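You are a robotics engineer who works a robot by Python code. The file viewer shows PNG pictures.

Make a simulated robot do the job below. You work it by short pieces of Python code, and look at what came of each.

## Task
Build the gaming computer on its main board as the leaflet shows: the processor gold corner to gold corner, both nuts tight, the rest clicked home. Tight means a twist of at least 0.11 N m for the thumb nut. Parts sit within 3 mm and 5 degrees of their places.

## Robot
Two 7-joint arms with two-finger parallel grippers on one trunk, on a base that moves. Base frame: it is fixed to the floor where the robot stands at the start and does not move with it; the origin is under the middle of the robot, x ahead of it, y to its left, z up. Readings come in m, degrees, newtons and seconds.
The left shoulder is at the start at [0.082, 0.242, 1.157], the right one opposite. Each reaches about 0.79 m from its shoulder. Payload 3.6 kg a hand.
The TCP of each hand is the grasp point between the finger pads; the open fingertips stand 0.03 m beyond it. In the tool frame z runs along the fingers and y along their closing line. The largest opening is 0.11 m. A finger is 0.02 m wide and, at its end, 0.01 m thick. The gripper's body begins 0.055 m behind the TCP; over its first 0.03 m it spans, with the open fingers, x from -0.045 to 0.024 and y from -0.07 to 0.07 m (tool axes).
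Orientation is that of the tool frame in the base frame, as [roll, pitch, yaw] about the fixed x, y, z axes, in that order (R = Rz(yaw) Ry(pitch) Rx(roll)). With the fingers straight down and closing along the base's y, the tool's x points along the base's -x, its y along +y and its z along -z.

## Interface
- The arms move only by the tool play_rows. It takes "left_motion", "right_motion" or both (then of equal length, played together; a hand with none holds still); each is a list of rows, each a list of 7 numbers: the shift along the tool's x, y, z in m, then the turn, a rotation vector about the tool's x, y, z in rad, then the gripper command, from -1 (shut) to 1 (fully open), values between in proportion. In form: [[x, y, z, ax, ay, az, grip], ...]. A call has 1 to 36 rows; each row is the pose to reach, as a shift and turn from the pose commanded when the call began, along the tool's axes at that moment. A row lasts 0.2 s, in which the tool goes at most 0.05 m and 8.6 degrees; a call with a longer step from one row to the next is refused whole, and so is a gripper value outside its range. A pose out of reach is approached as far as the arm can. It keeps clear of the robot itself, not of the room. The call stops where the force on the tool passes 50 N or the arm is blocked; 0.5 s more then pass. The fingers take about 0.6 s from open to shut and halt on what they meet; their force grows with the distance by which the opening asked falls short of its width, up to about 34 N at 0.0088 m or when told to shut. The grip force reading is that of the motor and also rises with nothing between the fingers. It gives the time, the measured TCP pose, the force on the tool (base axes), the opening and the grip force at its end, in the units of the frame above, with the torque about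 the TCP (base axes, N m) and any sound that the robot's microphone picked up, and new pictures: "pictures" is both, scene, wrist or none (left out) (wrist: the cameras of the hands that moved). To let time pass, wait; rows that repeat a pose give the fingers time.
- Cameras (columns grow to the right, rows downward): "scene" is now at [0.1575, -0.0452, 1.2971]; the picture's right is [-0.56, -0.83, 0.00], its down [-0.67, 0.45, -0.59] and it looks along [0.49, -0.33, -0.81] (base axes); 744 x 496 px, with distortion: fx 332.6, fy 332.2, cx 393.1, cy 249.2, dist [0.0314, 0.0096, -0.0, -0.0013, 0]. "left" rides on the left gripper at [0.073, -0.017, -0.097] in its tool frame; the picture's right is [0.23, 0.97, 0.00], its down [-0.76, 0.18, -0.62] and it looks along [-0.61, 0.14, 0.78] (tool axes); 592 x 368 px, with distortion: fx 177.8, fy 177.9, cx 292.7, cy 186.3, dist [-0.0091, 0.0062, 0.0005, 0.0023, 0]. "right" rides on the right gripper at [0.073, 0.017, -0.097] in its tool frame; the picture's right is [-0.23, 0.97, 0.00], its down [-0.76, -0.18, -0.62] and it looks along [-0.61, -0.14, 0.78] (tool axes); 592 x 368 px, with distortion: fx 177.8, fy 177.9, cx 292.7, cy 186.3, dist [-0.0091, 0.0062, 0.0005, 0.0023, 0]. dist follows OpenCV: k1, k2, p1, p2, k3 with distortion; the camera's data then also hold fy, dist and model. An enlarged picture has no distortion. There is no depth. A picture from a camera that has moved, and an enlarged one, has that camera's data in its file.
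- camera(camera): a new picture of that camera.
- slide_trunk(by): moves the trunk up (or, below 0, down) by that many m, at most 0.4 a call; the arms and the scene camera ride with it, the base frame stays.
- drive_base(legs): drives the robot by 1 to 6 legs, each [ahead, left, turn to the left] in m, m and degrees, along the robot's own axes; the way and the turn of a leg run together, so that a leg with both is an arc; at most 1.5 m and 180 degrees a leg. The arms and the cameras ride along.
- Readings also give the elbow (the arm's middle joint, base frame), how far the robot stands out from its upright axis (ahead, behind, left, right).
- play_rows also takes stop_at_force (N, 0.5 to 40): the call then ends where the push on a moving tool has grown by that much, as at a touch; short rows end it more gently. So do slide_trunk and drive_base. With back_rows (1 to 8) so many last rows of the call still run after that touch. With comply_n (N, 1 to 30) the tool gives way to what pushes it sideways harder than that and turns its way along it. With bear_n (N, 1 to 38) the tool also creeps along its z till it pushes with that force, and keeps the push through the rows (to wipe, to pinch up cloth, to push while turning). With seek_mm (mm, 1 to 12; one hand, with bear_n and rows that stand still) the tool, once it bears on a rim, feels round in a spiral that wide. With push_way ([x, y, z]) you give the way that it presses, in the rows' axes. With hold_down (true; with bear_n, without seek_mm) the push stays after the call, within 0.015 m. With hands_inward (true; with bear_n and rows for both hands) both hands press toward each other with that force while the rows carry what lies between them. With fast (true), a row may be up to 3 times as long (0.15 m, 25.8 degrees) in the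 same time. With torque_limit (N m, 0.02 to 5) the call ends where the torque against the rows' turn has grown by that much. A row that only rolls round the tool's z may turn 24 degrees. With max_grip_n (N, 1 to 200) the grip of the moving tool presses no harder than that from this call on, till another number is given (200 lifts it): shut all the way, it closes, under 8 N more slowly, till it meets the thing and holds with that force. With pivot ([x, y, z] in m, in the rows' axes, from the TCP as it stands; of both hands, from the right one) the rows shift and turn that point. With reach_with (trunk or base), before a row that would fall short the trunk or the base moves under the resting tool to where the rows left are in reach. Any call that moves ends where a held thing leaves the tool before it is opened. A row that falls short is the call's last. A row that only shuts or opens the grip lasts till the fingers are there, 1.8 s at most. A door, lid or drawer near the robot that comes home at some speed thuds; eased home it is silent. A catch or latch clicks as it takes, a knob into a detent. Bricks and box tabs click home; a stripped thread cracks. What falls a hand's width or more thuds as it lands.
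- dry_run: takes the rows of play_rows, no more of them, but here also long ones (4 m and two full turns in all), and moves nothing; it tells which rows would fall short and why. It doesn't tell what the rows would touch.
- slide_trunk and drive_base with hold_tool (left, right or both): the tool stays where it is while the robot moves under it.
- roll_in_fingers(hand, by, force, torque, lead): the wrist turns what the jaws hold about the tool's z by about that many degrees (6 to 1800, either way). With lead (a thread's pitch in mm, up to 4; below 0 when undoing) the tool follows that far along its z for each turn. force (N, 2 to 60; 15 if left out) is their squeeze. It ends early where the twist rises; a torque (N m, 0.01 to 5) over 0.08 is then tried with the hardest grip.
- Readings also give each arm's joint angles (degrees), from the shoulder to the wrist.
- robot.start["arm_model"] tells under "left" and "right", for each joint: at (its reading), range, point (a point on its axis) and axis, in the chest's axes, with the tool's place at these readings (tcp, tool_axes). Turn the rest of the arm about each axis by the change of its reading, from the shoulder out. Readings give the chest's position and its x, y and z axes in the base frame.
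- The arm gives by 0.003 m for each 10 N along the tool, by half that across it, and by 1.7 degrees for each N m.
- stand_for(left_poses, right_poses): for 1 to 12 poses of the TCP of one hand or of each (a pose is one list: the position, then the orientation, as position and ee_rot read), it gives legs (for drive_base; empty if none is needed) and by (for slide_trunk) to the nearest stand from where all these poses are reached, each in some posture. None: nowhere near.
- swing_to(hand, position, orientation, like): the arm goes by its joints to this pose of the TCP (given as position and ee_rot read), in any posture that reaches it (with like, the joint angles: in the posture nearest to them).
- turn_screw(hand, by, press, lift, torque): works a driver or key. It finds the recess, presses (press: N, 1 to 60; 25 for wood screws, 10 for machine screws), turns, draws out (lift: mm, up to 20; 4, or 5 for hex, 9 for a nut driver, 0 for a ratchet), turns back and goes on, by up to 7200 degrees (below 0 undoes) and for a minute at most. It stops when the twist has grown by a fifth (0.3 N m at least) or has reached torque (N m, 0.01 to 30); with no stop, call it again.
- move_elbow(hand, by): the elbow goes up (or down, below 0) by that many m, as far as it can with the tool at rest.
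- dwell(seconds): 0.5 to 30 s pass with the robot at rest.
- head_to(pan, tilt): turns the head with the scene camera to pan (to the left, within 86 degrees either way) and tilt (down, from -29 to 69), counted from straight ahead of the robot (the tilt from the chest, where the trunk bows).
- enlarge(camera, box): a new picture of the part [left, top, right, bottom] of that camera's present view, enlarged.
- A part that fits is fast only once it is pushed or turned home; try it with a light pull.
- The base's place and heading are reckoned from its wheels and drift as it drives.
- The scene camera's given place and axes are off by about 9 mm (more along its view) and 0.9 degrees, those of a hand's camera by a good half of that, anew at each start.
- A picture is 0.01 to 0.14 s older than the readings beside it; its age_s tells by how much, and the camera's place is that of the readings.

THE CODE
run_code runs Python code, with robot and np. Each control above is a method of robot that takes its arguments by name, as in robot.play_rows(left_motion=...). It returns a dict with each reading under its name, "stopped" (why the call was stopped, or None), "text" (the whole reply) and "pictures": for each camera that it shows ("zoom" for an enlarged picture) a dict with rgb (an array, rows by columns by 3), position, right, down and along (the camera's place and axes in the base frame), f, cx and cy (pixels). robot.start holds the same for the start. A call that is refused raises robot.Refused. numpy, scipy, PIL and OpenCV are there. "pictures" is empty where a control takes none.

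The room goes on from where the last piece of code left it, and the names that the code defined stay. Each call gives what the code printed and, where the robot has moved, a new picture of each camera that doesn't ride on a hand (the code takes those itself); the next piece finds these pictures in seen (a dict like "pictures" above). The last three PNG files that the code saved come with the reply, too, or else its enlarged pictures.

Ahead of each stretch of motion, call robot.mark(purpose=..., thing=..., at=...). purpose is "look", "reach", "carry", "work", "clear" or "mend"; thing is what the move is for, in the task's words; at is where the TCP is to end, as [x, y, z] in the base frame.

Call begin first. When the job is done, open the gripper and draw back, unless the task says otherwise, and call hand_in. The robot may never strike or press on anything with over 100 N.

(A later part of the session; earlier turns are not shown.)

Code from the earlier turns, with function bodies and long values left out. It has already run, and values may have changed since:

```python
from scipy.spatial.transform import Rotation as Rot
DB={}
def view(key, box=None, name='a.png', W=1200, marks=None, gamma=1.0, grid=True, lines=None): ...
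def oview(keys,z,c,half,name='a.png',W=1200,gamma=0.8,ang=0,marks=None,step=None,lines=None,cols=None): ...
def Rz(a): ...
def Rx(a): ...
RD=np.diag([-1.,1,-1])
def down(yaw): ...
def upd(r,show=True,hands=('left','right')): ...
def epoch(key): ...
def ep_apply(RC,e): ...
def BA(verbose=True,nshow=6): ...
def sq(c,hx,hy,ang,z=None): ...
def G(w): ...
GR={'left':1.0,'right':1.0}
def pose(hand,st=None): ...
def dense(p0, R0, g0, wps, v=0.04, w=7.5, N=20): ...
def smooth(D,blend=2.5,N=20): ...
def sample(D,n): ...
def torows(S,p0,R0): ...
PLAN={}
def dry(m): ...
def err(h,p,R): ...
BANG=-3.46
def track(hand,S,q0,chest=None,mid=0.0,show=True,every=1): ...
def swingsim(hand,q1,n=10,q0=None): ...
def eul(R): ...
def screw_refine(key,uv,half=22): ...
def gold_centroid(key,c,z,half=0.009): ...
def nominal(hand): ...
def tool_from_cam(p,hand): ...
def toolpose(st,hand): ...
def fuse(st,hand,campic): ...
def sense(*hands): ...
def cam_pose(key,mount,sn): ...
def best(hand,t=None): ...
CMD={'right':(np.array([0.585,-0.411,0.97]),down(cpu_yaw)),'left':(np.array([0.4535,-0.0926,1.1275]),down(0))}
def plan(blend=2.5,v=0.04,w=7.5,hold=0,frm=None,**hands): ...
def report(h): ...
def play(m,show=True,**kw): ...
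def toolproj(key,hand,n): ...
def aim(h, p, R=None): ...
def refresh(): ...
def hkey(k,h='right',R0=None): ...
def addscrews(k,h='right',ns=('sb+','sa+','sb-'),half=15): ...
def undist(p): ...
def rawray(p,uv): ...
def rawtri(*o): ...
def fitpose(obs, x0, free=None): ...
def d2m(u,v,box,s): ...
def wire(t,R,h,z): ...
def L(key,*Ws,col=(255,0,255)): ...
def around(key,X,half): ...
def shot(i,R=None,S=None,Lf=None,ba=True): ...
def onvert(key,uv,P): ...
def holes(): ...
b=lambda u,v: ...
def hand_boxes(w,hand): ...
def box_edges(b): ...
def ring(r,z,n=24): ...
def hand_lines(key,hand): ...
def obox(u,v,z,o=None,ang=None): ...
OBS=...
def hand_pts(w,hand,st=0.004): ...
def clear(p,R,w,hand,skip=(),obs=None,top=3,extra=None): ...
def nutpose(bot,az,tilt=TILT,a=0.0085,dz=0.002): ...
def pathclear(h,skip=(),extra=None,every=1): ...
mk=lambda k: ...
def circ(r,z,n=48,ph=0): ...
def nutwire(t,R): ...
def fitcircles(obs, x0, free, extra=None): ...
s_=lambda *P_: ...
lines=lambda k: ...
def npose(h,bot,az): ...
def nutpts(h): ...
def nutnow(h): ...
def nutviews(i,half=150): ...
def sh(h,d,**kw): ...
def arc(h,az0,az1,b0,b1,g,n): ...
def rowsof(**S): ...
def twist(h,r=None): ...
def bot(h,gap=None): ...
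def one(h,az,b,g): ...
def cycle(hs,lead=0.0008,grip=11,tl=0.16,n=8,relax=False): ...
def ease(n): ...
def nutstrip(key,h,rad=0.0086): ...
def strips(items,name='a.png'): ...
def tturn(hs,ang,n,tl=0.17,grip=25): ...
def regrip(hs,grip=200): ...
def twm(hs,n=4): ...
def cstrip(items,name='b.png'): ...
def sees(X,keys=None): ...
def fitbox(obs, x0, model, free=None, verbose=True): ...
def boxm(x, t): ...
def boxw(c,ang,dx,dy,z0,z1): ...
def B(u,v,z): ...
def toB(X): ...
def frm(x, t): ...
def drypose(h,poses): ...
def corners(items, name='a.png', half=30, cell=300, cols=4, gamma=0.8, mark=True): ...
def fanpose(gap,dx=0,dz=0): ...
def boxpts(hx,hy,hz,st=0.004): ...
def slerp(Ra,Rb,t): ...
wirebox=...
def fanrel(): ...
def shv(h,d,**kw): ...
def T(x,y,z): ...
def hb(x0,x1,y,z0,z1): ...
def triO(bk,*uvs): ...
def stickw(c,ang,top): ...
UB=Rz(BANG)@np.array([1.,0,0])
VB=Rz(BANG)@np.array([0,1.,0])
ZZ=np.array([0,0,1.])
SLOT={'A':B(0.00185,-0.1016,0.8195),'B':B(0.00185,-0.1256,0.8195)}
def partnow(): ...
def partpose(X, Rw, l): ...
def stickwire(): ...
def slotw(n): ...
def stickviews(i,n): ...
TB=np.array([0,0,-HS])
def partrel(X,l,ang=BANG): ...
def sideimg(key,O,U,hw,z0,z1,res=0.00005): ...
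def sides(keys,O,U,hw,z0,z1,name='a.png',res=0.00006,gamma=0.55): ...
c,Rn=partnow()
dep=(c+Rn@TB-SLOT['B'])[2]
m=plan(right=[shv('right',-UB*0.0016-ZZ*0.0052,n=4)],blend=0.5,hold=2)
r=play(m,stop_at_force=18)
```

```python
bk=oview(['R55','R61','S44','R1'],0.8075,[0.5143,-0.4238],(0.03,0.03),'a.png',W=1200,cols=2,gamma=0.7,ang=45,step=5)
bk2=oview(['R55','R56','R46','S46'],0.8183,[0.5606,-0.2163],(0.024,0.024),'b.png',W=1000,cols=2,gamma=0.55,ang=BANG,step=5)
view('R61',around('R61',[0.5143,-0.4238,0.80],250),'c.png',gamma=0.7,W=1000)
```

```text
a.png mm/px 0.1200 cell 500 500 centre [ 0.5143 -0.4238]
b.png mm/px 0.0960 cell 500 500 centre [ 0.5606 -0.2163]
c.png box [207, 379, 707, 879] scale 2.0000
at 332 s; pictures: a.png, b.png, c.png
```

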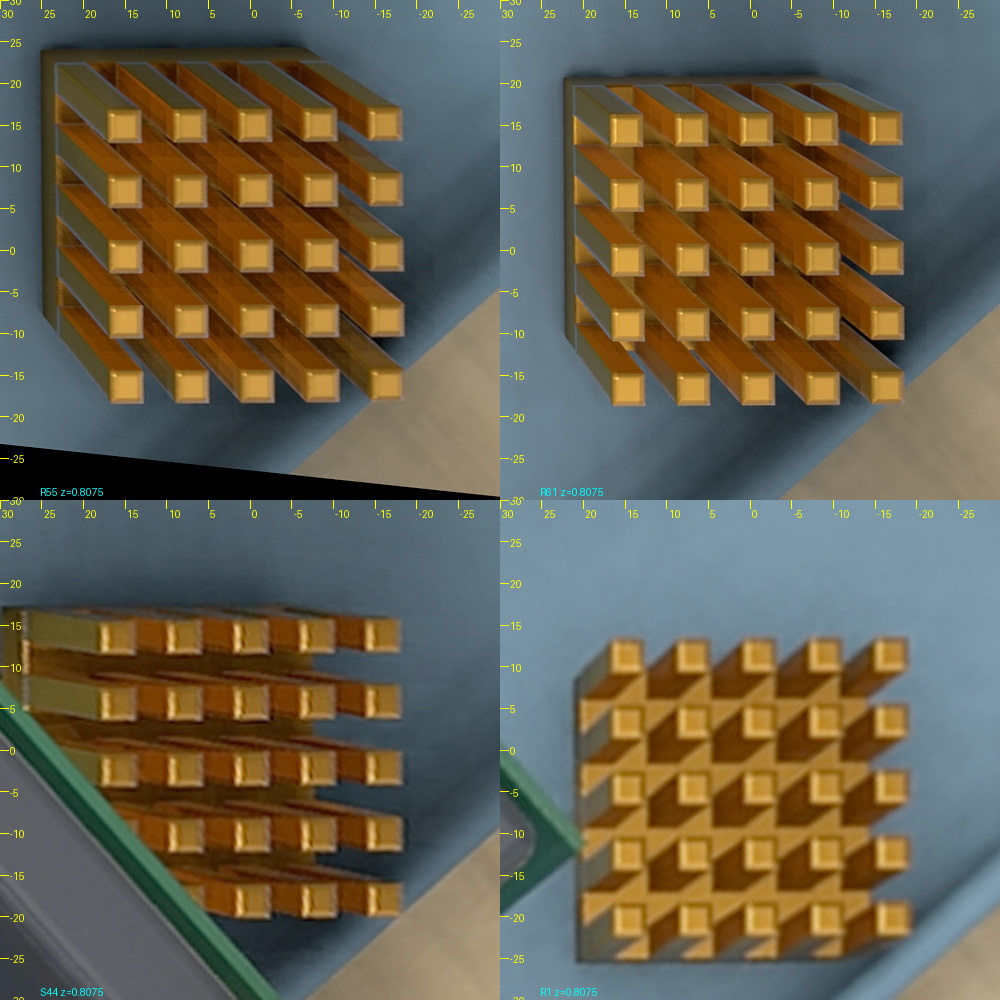

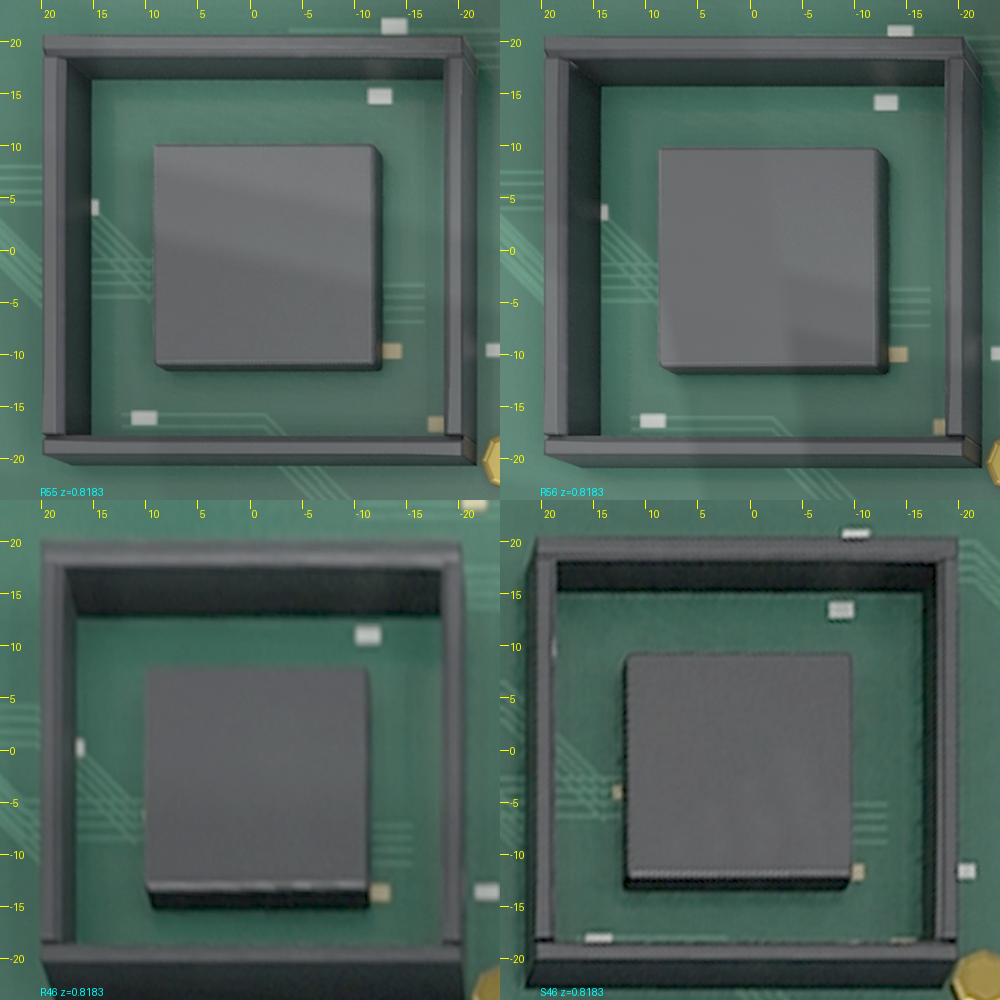

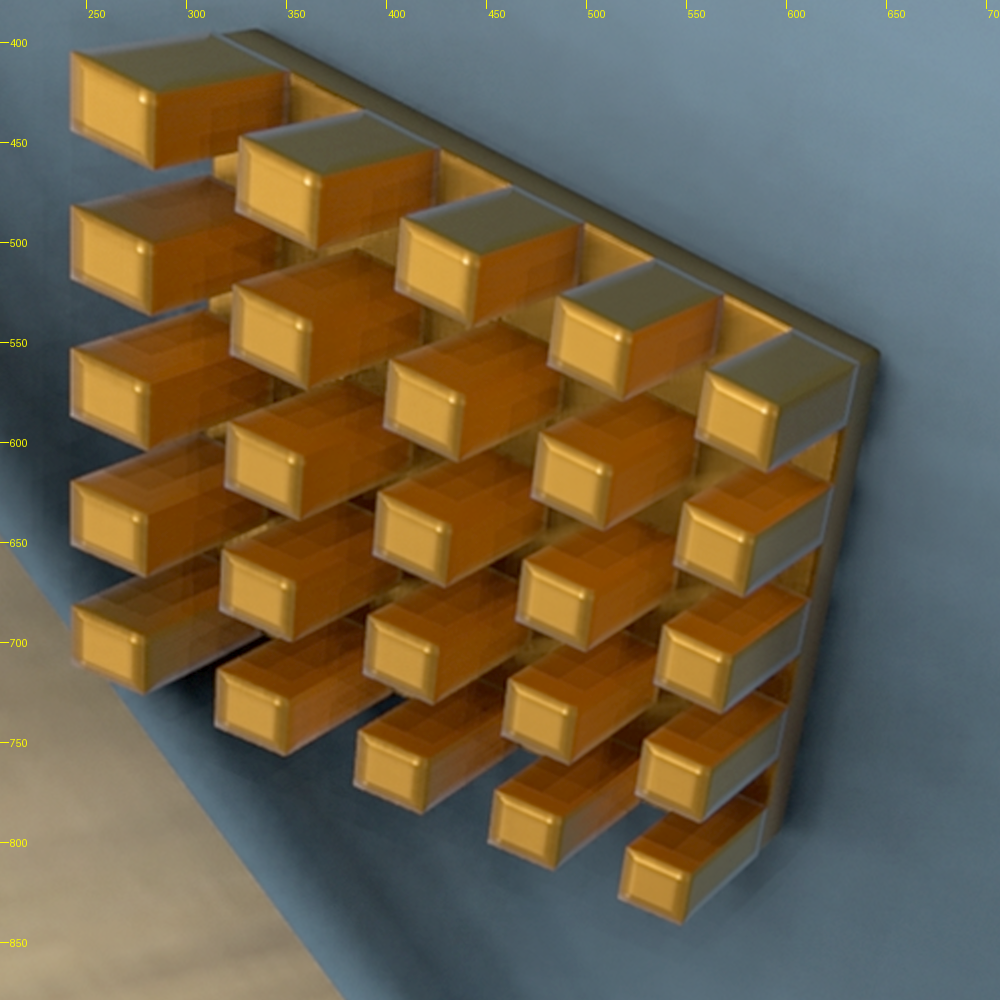

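```python
P4=[]
for uvs in ([(124,126),(626,130),(118,638),(626,657)],[(385,124),(886,129),(384,635),(892,655)],[(386,385),(887,388),(384,901),(894,918)],[(126,387),(628,390),(630,919)],[(255,255),(757,259),(251,768),(760,788)]):
    X,e=triO(bk,*uvs); P4.append(X); print(np.round(X*1e3,2),np.round(e,2))
P4=np.array(P4); HSC=P4.mean(0); d=(P4[0]-P4[3])+(P4[1]-P4[2]); d2=(P4[0]-P4[1])+(P4[3]-P4[2]); print(HSC,np.degrees(np.arctan2(d[1],d[0])),np.degrees(np.arctan2(d2[1],d2[0]))-90,np.linalg.norm(d)/2,np.linalg.norm(d2)/2)
F4=[]
for uvs in ([(43,37),(544,38),(41,542),(537,538)],[(461,36),(962,37),(462,544),(958,537)],[(462,453),(963,453),(462,960),(957,958)],[(43,453),(544,454),(42,961),(536,960)]):
    X,e=triO(bk2,*uvs); F4.append(X); print(np.round(X*1e3,2),np.round(e,2))
F4=np.array(F4); HFC=F4.mean(0); print(HFC,np.linalg.norm(F4[0]-F4[1]),np.linalg.norm(F4[1]-F4[2]))
X,e=triO(bk2,(155,146),(659,149),(146,666),(627,654)); print('chip',X,e)
view('R55',around('R55',HFC+VB*0.02-UB*0.02,50),'a.png',gamma=0.5,W=700)
view('L39',around('L39',HFC,110),'b.png',gamma=0.5,W=900)
sees([0.695,-0.445,0.79],[k for k in DB if k[1:].isdigit() and k[0]=='R'])
```

```text
[ 514.12 -405.51  803.51] [0.27 0.21 0.37 0.63]
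[ 537.02 -428.06  803.54] [0.2  0.12 0.43 0.58]
[ 514.44 -450.78  803.59] [0.19 0.14 0.26 0.4 ]
[ 491.61 -428.31  803.52] [0.3  0.1  0.27]
[ 514.35 -428.17  803.47] [0.22 0.11 0.39 0.58]
[ 0.5143 -0.4282  0.8035] 45.273400355834504 45.4539008708218 0.03203804959323442 0.03208812543549436
[ 582.59 -197.3   817.54] [0.01 0.02 0.01 0.03]
[ 580.22 -237.67  817.5 ] [0.11 0.08 0.2  0.09]
[ 540.1  -235.26  817.35] [0.07 0.08 0.1  0.1 ]
[ 542.46 -194.82  817.33] [0.12 0.1  0.08 0.18]
[ 0.5613 -0.2163  0.8174] 0.040439137300157704 0.04019491187816806
chip [ 0.5727 -0.2061  0.8147] [np.float64(0.10188750320005678), np.float64(0.03782036230337842), np.float64(0.15585068375300845), np.float64(0.11054115407351182)]
a.png box [1873, 342, 1973, 442] scale 7.0000
b.png box [512, 972, 732, 1192] scale 4.0909
R0 cam [ 0.214 -0.362  1.235] dist 0.66 px/mm 1.6 [205. 722.] (819, 1285)
R1 cam [ 0.32  -0.402  1.238] dist 0.59 px/mm 1.8 [392. 912.] (1061, 1669)
R2 cam [ 0.524 -0.365  1.069] dist 0.34 px/mm 3.2 [ 709. 1028.] (1298, 2354)
R3 cam [ 0.536 -0.366  0.93 ] dist 0.23 px/mm 4.9 [ 748. 1012.] (1033, 1473)
R18 cam [ 0.787 -0.38   1.058] dist 0.29 px/mm 4.8 [1543.  535.] (1276, 2402)
R19 cam [ 0.787 -0.379  1.009] dist 0.25 px/mm 5.7 [1613.  711.] (1390, 2404)
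R46 cam [ 0.363 -0.244  1.017] dist 0.45 px/mm 2.8 [ 745. 1474.] (1570, 2404)
R55 cam [ 0.507 -0.275  0.967] dist 0.31 px/mm 3.9 [ 756. 1373.] (1570, 2404)
R56 cam [ 0.509 -0.276  0.935] dist 0.29 px/mm 4.4 [ 699. 1479.] (1570, 2404)
R57 cam [ 0.63  -0.194  0.971] dist 0.32 px/mm 6.2 [  53. 1094.] (1570, 2404)
R58 cam [ 0.629 -0.192  0.968] dist 0.32 px/mm 6.3 [  33. 1115.] (1570, 2404)
R59 cam [ 0.627 -0.192  0.964] dist 0.31 px/mm 6.4 [  23. 1128.] (1570, 2404)
R60 cam [ 0.628 -0.191  0.961] dist 0.31 px/mm 6.5 [  10. 1139.] (1570, 2404)
R61 cam [ 0.506 -0.331  0.939] dist 0.27 px/mm 4.3 [ 926. 1438.] (1570, 2404)
R62 cam [ 0.626 -0.211  0.972] dist 0.30 px/mm 5.9 [ 191. 1067.] (1570, 2404)
R63 cam [ 0.628 -0.21   0.969] dist 0.30 px/mm 5.9 [ 178. 1063.] (1570, 2404)
R64 cam [ 0.627 -0.21   0.969] dist 0.30 px/mm 6.0 [ 175. 1065.] (1570, 2404)
R65 cam [ 0.627 -0.21   0.969] dist 0.30 px/mm 6.0 [ 173. 1066.] (1570, 2404)
R66 cam [ 0.626 -0.21   0.972] dist 0.30 px/mm 5.8 [ 191. 1067.] (1570, 2404)
R67 cam [ 0.627 -0.211  0.97 ] dist 0.30 px/mm 5.9 [ 179. 1072.] (1570, 2404)
R68 cam [ 0.628 -0.211  0.969] dist 0.30 px/mm 5.9 [ 176. 1075.] (1570, 2404)
R69 cam [ 0.628 -0.211  0.969] dist 0.30 px/mm 5.9 [ 176. 1075.] (1570, 2404)
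R70 cam [ 0.628 -0.211  0.967] dist 0.30 px/mm 6.0 [ 167. 1077.] (1570, 2404)
R71 cam [ 0.627 -0.211  0.964] dist 0.30 px/mm 6.1 [ 155. 1083.] (1570, 2404)
at 332 s; pictures: a.png, b.png
```

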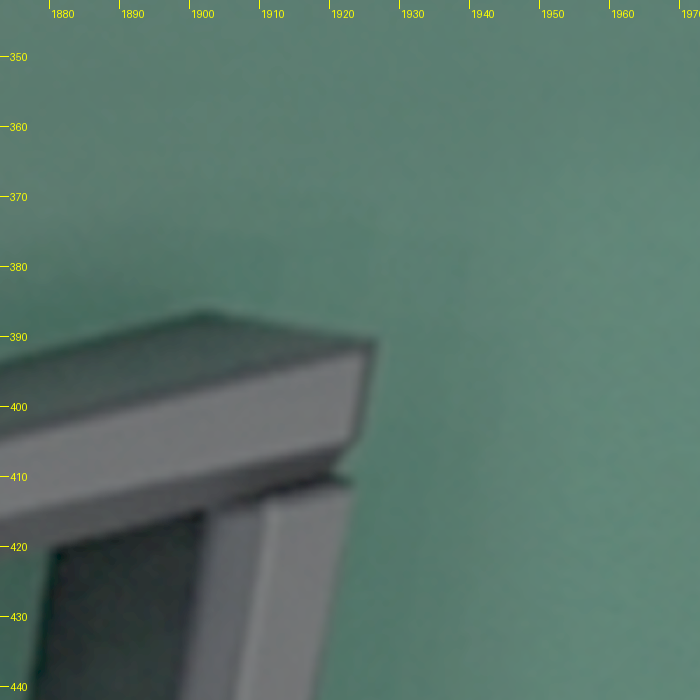

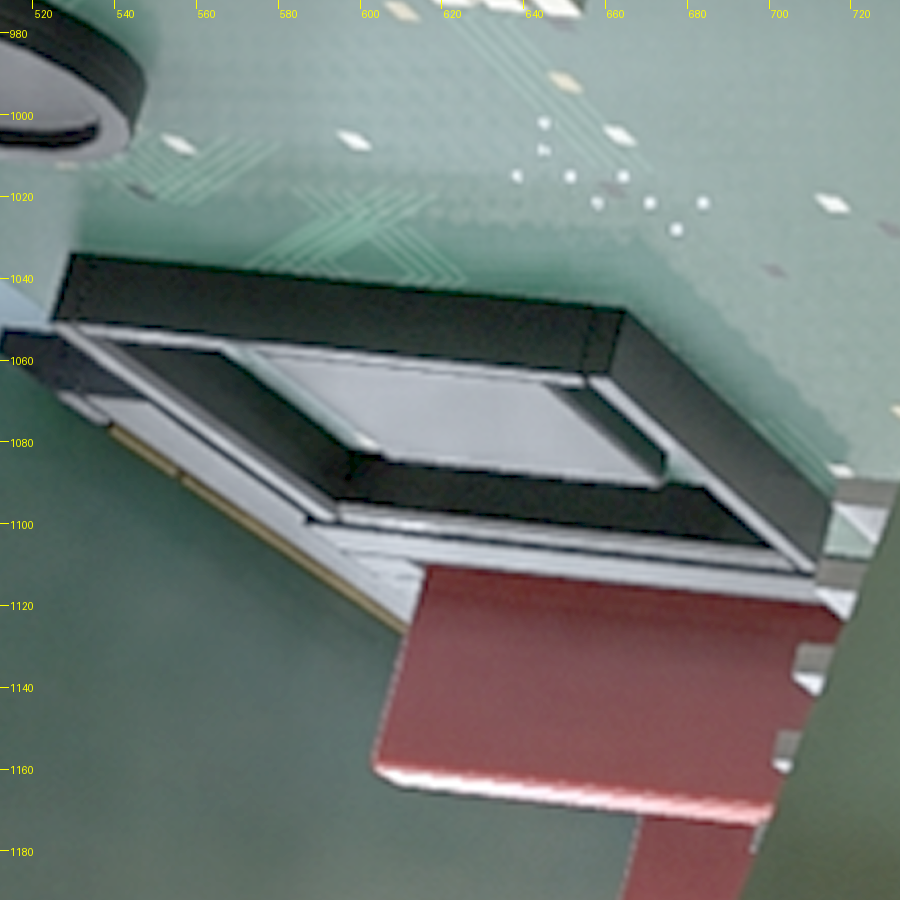

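```python
def section(keys,O,Ualong,Vacross,pts):
    pass
# rim: compare top-down views at several heights
for z,n in((0.7885,'a.png'),(0.7965,'b.png')):
    oview(['R61','S44','R1','R2','R3','R19'],z,[0.545,-0.452],(0.03,0.022),n,W=1500,cols=3,gamma=0.8,ang=BANG,step=5)
view('L46',[230,0,480,200],'c.png',gamma=0.8,W=1000)
```

```text
a.png mm/px 0.1200 cell 367 500 centre [ 0.545 -0.452]
b.png mm/px 0.1200 cell 367 500 centre [ 0.545 -0.452]
c.png box [230, 0, 480, 200] scale 4.0000
at 332 s; pictures: a.png, b.png, c.png
```

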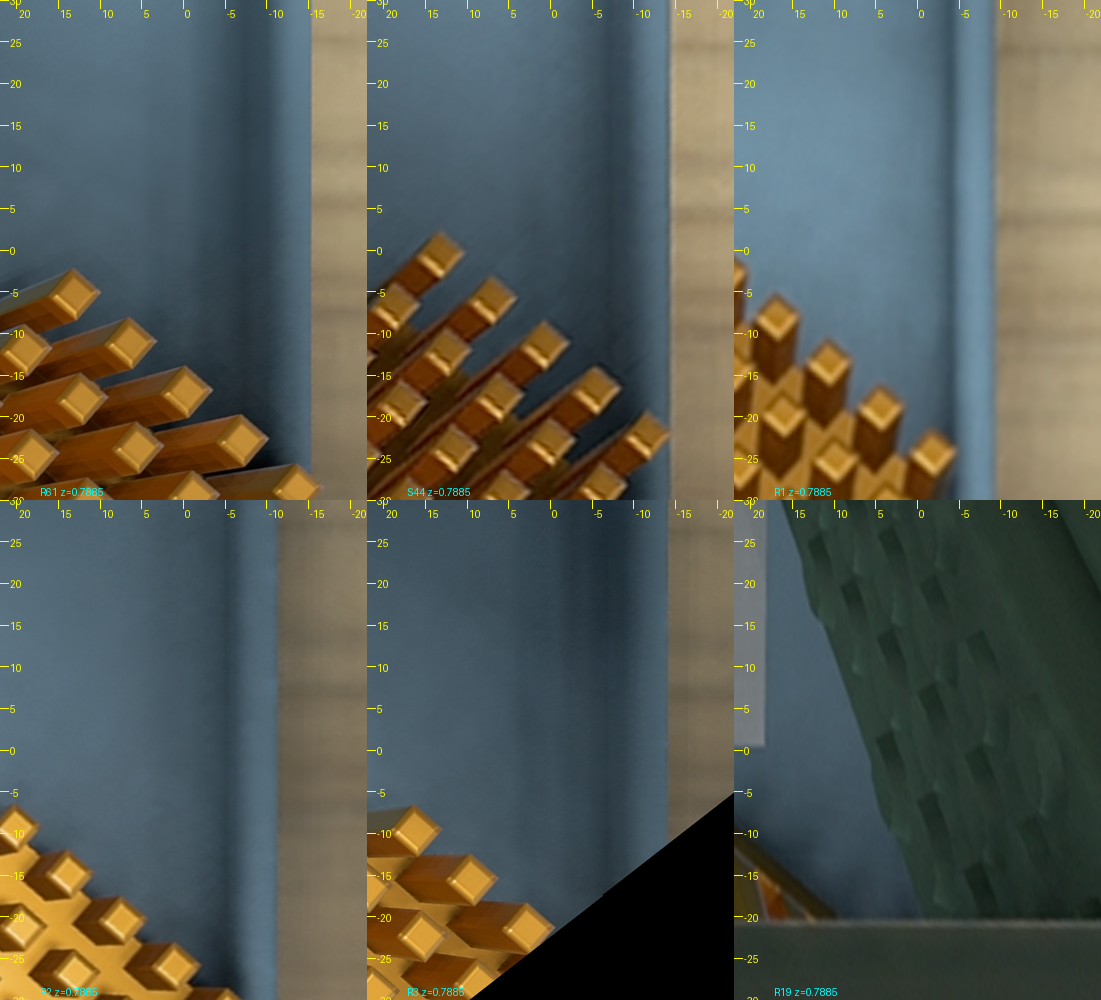

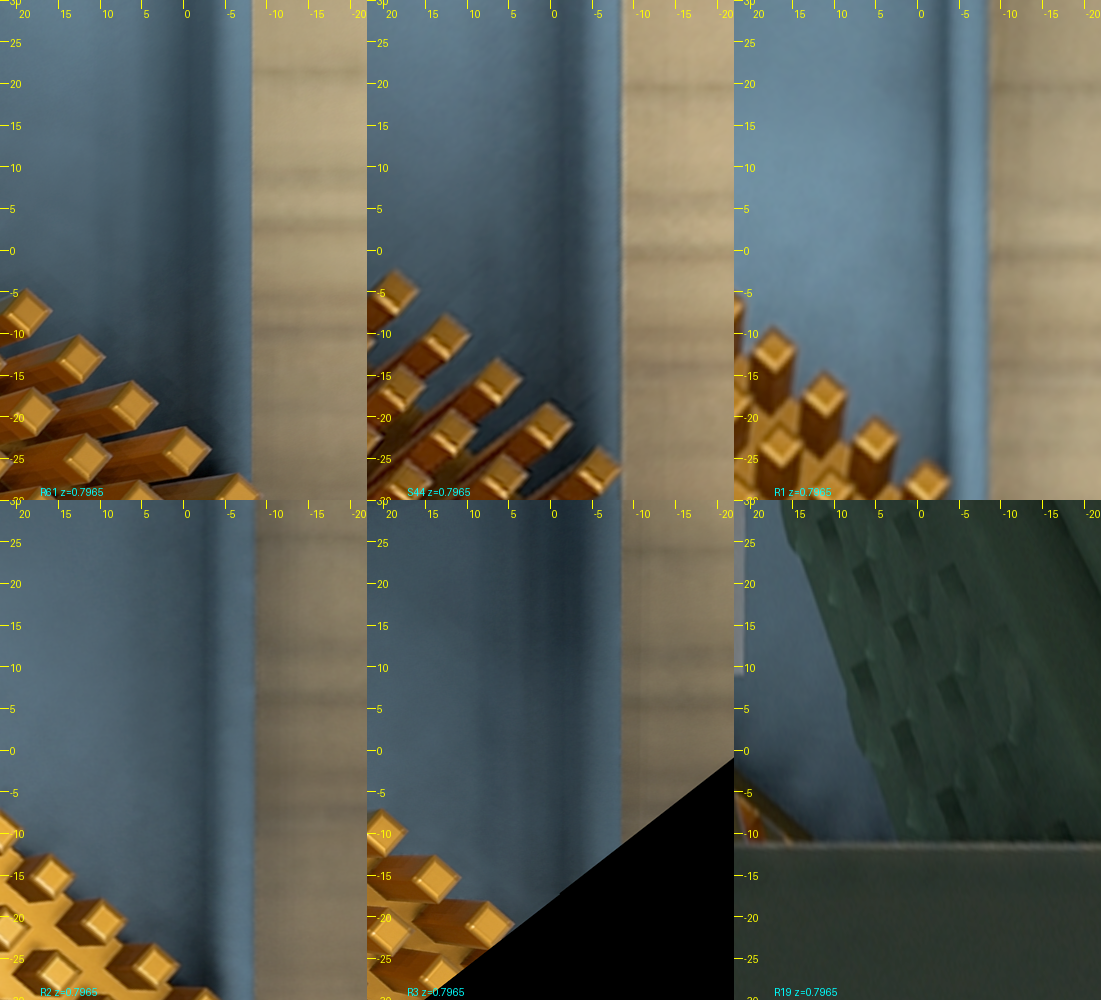

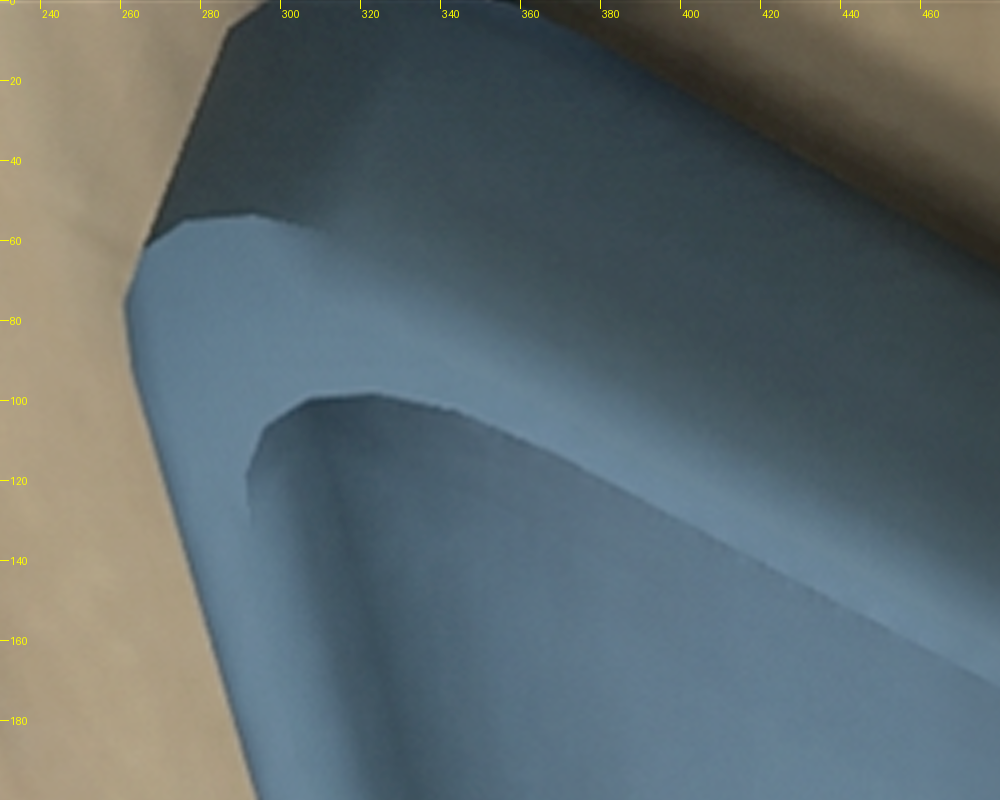

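```python
OBS['ramB']=obox([-0.0645,0.0682],[-0.1286,-0.1226],[0.81,0.849])
OBS['rimR']=obox([-0.2,0.3],[-0.0085,-0.0027],[0.78,0.7965],o=np.array([0.545,-0.452]))
OBS['hs']=obox([-0.018,0.018],[-0.018,0.018],[0.7885,0.8035],o=HSC,ang=45.35)
HA=45.35; RH=down(HA); UH=Rz(HA)@np.array([1.,0,0]); VH=Rz(HA)@np.array([0,1.,0])
GH=np.r_[HSC[:2],0.7945+0.03]+UH*0.006
print(clear(GH,RH,0.041,'right',top=6))
def release_then(wps,up,gopen,**kw):
    p0,Rc=CMD['right']; p1=p0+ZZ*up; q=Rot.from_matrix(Rc).as_quat(); g0=GR['right']
    CMD['right']=(p1,Rc); GR['right']=gopen
    plan(right=wps(p1),**kw)
    pre=[np.r_[p0+ZZ*up*0.55,q,g0],np.r_[p1,q,g0]] if up else []
    PLAN['right']=np.vstack(pre+[np.r_[p1,q,gopen],PLAN['right']])
    CMD['right']=(p0,Rc); GR['right']=g0
    return {'right_motion':torows(PLAN['right'],p0,Rc)}
m=release_then(lambda p1:[dict(p=p1+ZZ*0.027,v=0.016),dict(p=p1+ZZ*0.031-VB*0.035-UB*0.015,v=0.03,g=G(0.02)),dict(p=GH+ZZ*0.045+np.array([0.012,0.006,0]),R=RH,g=G(0.042)),dict(p=GH+ZZ*0.016,v=0.015)],0.009,G(0.0125),blend=1.5,hold=1)
d=dry(m); pathclear('right'); print(np.round((PLAN['right'][-6:,:3]-GH)*1e3,1))
```

```text
[(0.8, 'rimR', 'tip'), (2.5, 'hs', 'tip'), (6.0, 'floor', 'tip'), (10.9, 'gpu', 'fin'), (35.0, 'holB', 'fin'), (59.2, 'wifi', 'body')]
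rows 18 | every row is in reach
right [(1, -2.6, 'ramB', 'tip'), (2, -2.6, 'ramB', 'tip'), (3, 2.8, 'ramB', 'tip'), (4, 2.8, 'ramB', 'tip'), (5, 5.3, 'ramB', 'tip'), (6, 14.3, 'ramB', 'tip'), (7, 20.2, 'ramB', 'tip'), (8, 35.3, 'ramB', 'tip'), (9, 44.1, 'pwr', 'tip'), (10, 52.8, 'holB', 'tip'), (11, 48.9, 'holB', 'tip'), (12, 45.0, 'holB', 'tip'), (13, 41.9, 'holB', 'tip'), (14, 24.9, 'gpu', 'fin'), (15, 16.7, 'gpu', 'fin'), (16, 11.4, 'hs', 'tip'), (17, 7.6, 'hs', 'tip'), (18, 7.6, 'hs', 'tip')]
[[32.4 26.1 48.6]
 [14.4  9.  42.6]
 [ 6.4  3.2 31.5]
 [ 1.7  0.9 20.1]
 [ 0.  -0.  16. ]
 [ 0.  -0.  16. ]]
at 332 s; pictures: scene
```

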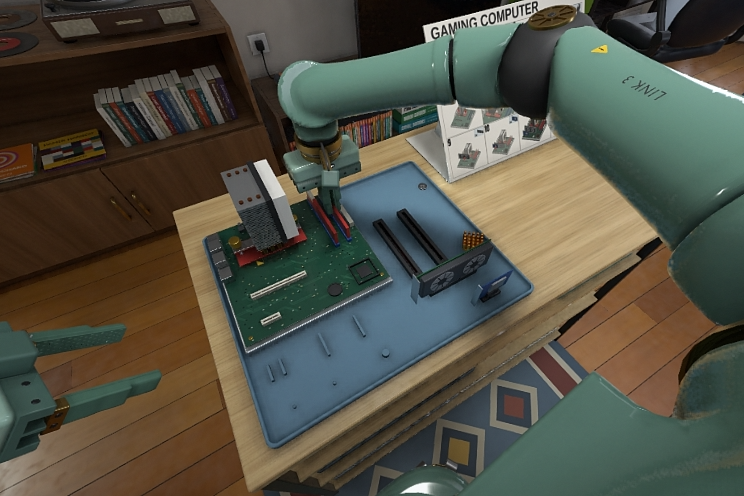

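```python
robot.mark(purpose='reach',thing='copper heat sink',at=[float(x) for x in GH])
r=play(m)
shot(72,R=[100,0,500,260],S=[250,150,520,300])
def hsw(c,ang): return boxw(c,ang,0.036,0.036,c[2]-0.015,c[2])
pe,Re=best('right'); print(np.round(Rz(-HA)@(pe-GH)*1e3,2),np.round(np.degrees(Rot.from_matrix(Re@RH.T).as_rotvec()),2))
view('R72',around('R72',HSC,420),'a.png',gamma=0.75,W=1000,lines=L('R72',*hsw(HSC,HA)))
view('S72',[0,0,800,700],'b.png',gamma=0.75,W=1000,lines=L('S72',*stickw(SLOT['A'],BANG,0.8487),*stickw(SLOT['B'],BANG,0.8487)))
```

```text
t 335.9 stopped: None
  right [0.5187, -0.4266, 0.8385] [179.8, -0.1, -134.8] F [-0.4, 0.0, 0.4] T [0.03, -0.02, -0.01] w 0.042 0.2 q [89.8, 74.8, -103.9, 112.0, 101.8, -82.2, 18.2]
  >> right joints allow a turn about the tool's z of: [150.0, -190.0]
  right est [ 0.5187 -0.4263  0.8382] cmd [ 0.5185 -0.4239  0.8405] est-cmd mm [ 0.19 -2.38 -2.35] deg [ 0.06  0.18 -0.17]
R72 found 0 matched 0 shift mm [0. 0.]
S72 found 58 matched 58 shift mm [ 0.32 -0.03]
[-1.56 -1.81 13.65] [ 0.06  0.18 -0.17]
a.png box [746, 500, 1586, 1340] scale 1.1905
b.png box [0, 0, 800, 700] scale 1.2500
at 336 s; pictures: scene, a.png, b.png
```

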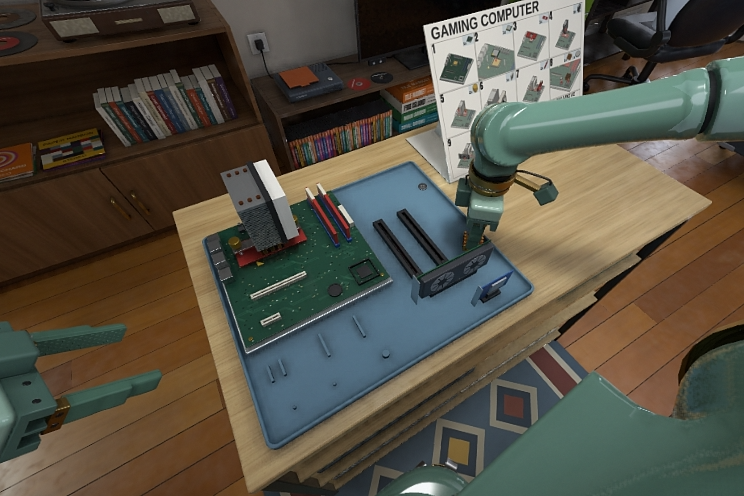

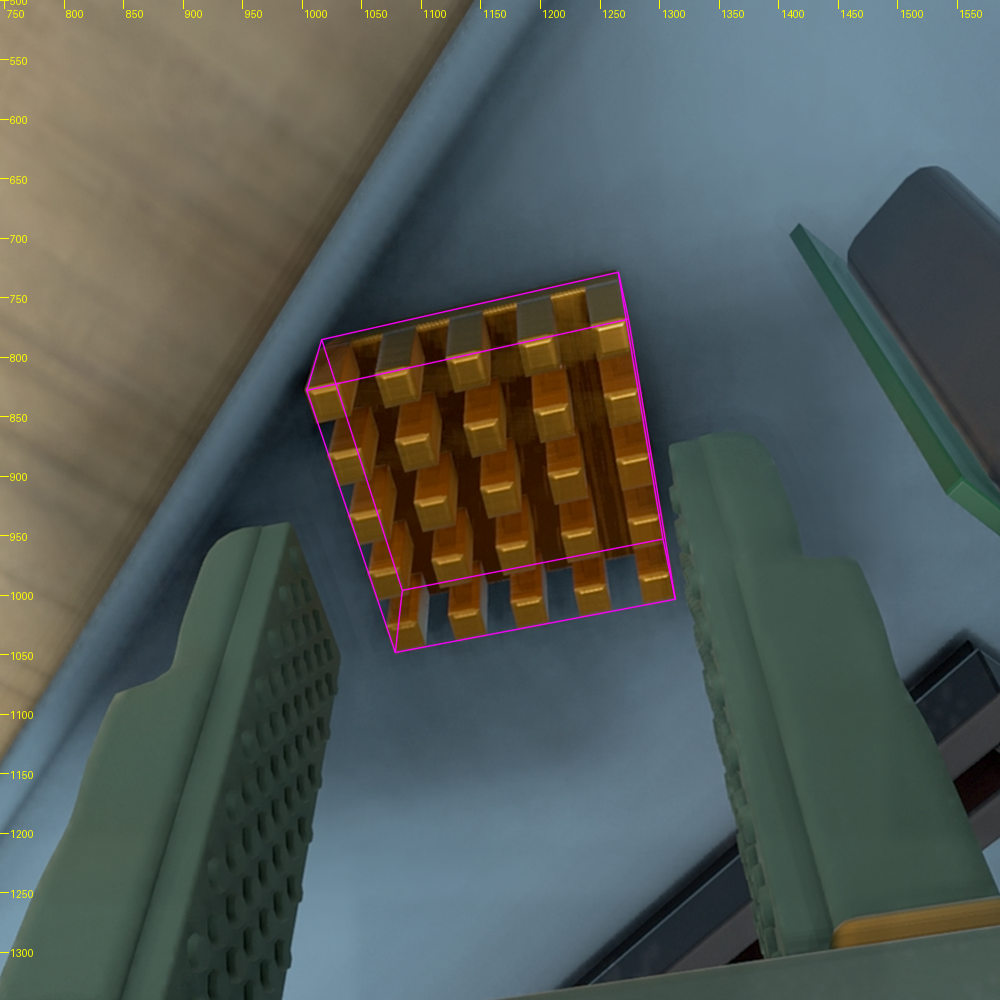

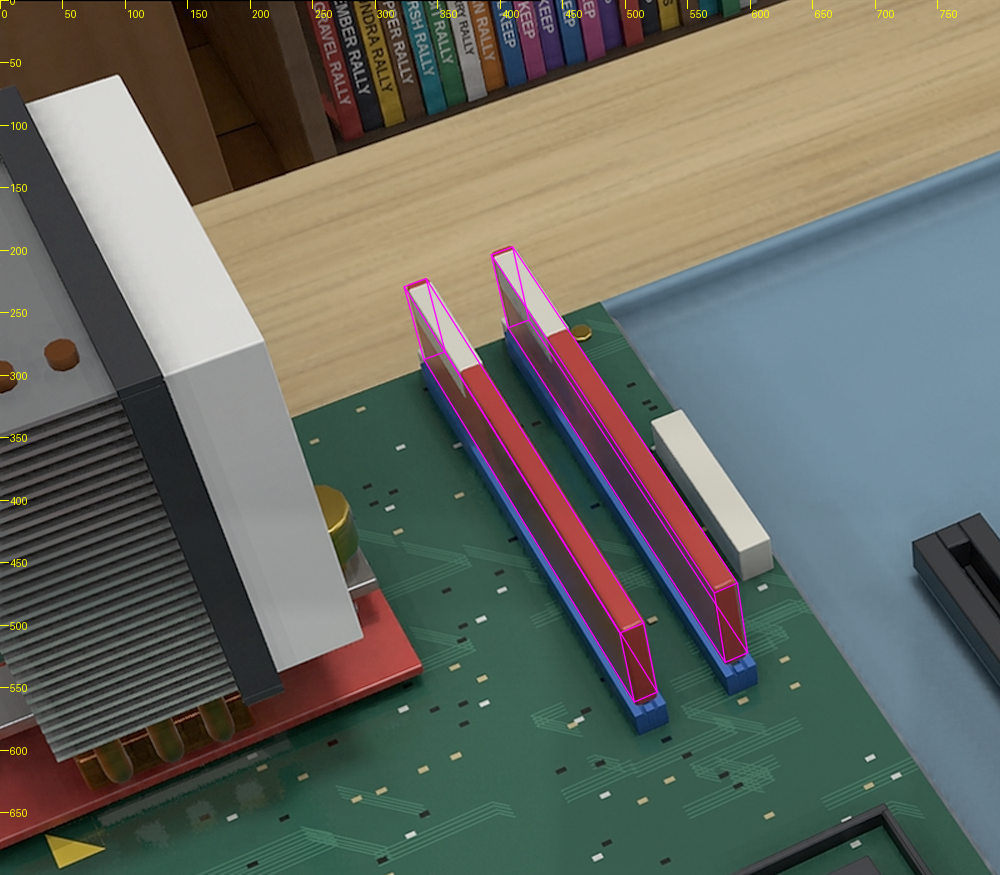

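```python
p0=CMD['right'][0]; d0=UH*0.0015+VH*0.0018
m=plan(right=[dict(p=p0+d0-ZZ*0.003,n=1.5),dict(p=p0+d0-ZZ*0.0133,n=3)],blend=0.7,hold=1)
r=play(m,stop_at_force=5)
shot(73,R=[100,0,500,260])
pe,Re=best('right'); print(np.round(Rz(-HA)@(pe-GH)*1e3,2),np.round(np.degrees(Rot.from_matrix(Re@RH.T).as_rotvec()),2))
view('R73',around('R73',HSC,330),'a.png',gamma=0.75,W=1000,lines=L('R73',*hsw(HSC,HA)))
```

```text
t 337.5 stopped: None
  right [0.5194, -0.4222, 0.8262] [179.8, -0.1, -134.8] F [0.4, -0.6, 0.1] T [0.02, -0.01, -0.01] w 0.042 0.1 q [88.1, 73.6, -104.2, 111.5, 99.8, -80.2, 18.5]
  >> right joints allow a turn about the tool's z of: [150.0, -190.0]
  right est [ 0.5188 -0.4222  0.8259] cmd [ 0.5183 -0.4216  0.8272] est-cmd mm [ 0.49 -0.66 -1.3 ] deg [ 0.03  0.17 -0.2 ]
R73 found 0 matched 0 shift mm [0. 0.]
[1.37 0.99 1.4 ] [ 0.03  0.17 -0.2 ]
a.png box [810, 619, 1470, 1279] scale 1.5152
at 338 s; pictures: scene, a.png
```

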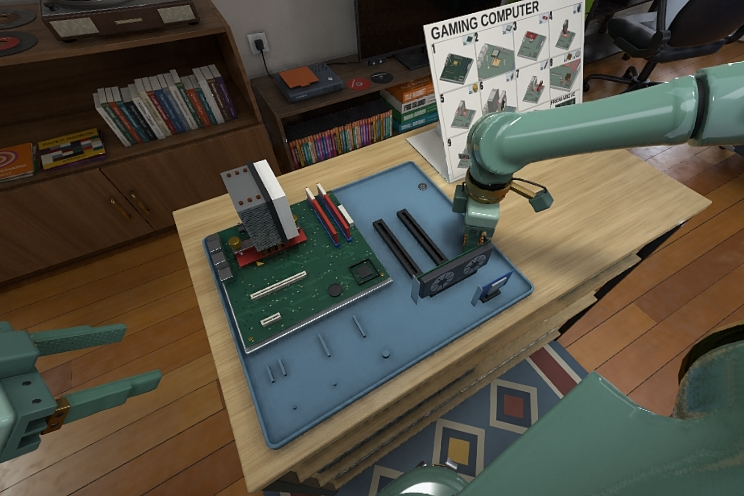

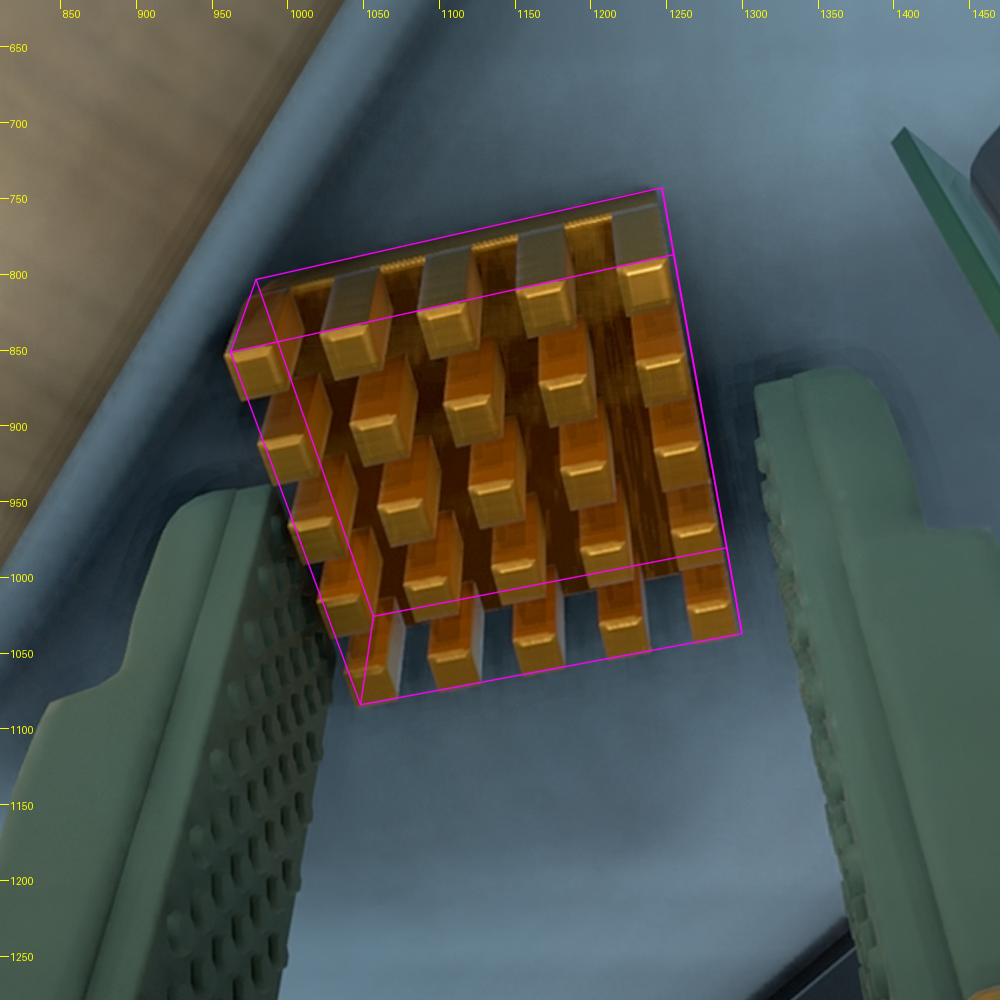

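```python
p0,Rc=CMD['right']; pg=p0-ZZ*0.002-UH*0.0006-VH*0.0004
pe,Re=best('right'); PH=RH.T@(HSC-(pe+pg-p0)); PH[1]=0; PHR=RD.T.copy(); print(PH*1e3)
HB=np.array([0,0,-0.015]); RHF=Rz(BANG+90)
HP=(boxpts(0.018,0.018,0.0075,0.003)+np.array([0,0,-0.0075]))@PHR.T+PH
q=Rot.from_matrix(Rc).as_quat(); CMD['right']=(pg,Rc); GR['right']=-1
t2=partpose(HFC-VB*0.012-UB*0.002+ZZ*0.017,RHF,HB); t3=partpose(HFC+ZZ*0.0065,RHF,HB)
plan(right=[dict(p=pg+ZZ*0.016+np.array([0.001,0.001,0]),v=0.01),dict(p=pg+np.array([0.018,0.025,0.044]),R=slerp(Rc,t2['R'],0.15),v=0.025),dict(**t2,v=0.036),dict(**t3,v=0.008)],blend=1.5,hold=1)
PLAN['right']=np.vstack([np.r_[pg,q,G(0.04)],np.r_[pg,q,-1],np.r_[pg,q,-1],PLAN['right']]); CMD['right']=(p0,Rc)
m={'right_motion':torows(PLAN['right'],p0,Rc)}
d=dry(m)
OBS['hsframe']=obox([-0.0202,0.0202],[-0.0202,0.0202],[0.81,0.8174],o=HFC)
print([clear(s[:3],Rot.from_quat(s[3:7]).as_matrix(),0.036,'right',top=1,extra=HP,skip=('hs','floor','rimR'))[0] for s in PLAN['right']])
robot.mark(purpose='carry',thing='copper heat sink',at=[float(x) for x in partpose(HFC-ZZ*0.003,RHF,HB)['p']])
r=play(m)
shot(74,R=[100,0,500,260],S=[300,220,420,320],Lf=[200,100,420,230]); partrel(HFC,HB,BANG+90)
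def hswire():
    c,Rn=partnow(); return wirebox(c+Rn@np.array([0,0,-0.0075]),Rn,np.array([0.018,0.018,0.0075]))
def hsviews(i):
    W=hswire(); c=partnow()[0]-ZZ*0.01
    for k,nm,hf in(('R','a.png',260),('S','b.png',160),('L','c.png',90)):
        kk=k+str(i)
        if kk in DB: view(kk,around(kk,c,hf),nm,gamma=0.65,W=1000,lines=L(kk,*W)+L(kk,sq(HFC,0.02015,0.02015,BANG),col=(0,255,255)))
hsviews(74)
```

```text
[ 6.7724  0.     20.3689]
rows 16 | every row is in reach
[(12.3, 'gpu', 'fin'), (12.3, 'gpu', 'fin'), (12.3, 'gpu', 'fin'), (12.5, 'gpu', 'fin'), (13.4, 'gpu', 'fin'), (18.3, 'gpu', 'fin'), (25.6, 'gpu', 'fin'), (28.6, 'gpu', 'fin'), (30.4, 'gpu', 'fin'), (32.2, 'holA', 'held'), (20.9, 'hsframe', 'held'), (16.4, 'hsframe', 'held'), (12.9, 'hsframe', 'held'), (8.3, 'hsframe', 'held'), (6.5, 'hsframe', 'held'), (6.5, 'hsframe', 'held')]
t 341.4 stopped: None
  right [0.5612, -0.2094, 0.8566] [-179.8, -0.2, -93.5] F [0.0, -0.4, -0.5] T [0.01, 0.0, 0.03] w 0.035 34.0 q [92.1, 40.2, -102.5, 108.9, 104.9, -90.1, 11.0]
  >> right joints allow a turn about the tool's z of: [170.0, -190.0]
  right est [ 0.562  -0.2094  0.857 ] cmd [ 0.5618 -0.2095  0.8593] est-cmd mm [ 0.27  0.08 -2.31] deg [-0.17 -0.21 -0.06]
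R74 found 26 matched 26 shift mm [-0.62  0.34]
S74 found 28 matched 28 shift mm [ 0.32 -0.05]
L74 found 35 matched 34 shift mm [ 0.87 -1.  ]
part point rel. target mm [0.43 0.05 3.95] rot [-0.2   0.15 -0.04]
a.png box [891, 662, 1411, 1182] scale 1.9231
b.png box [216, 128, 536, 448] scale 3.1250
c.png box [225, 238, 405, 418] scale 5.5556
at 341 s; pictures: scene, a.png, b.png, c.png
```

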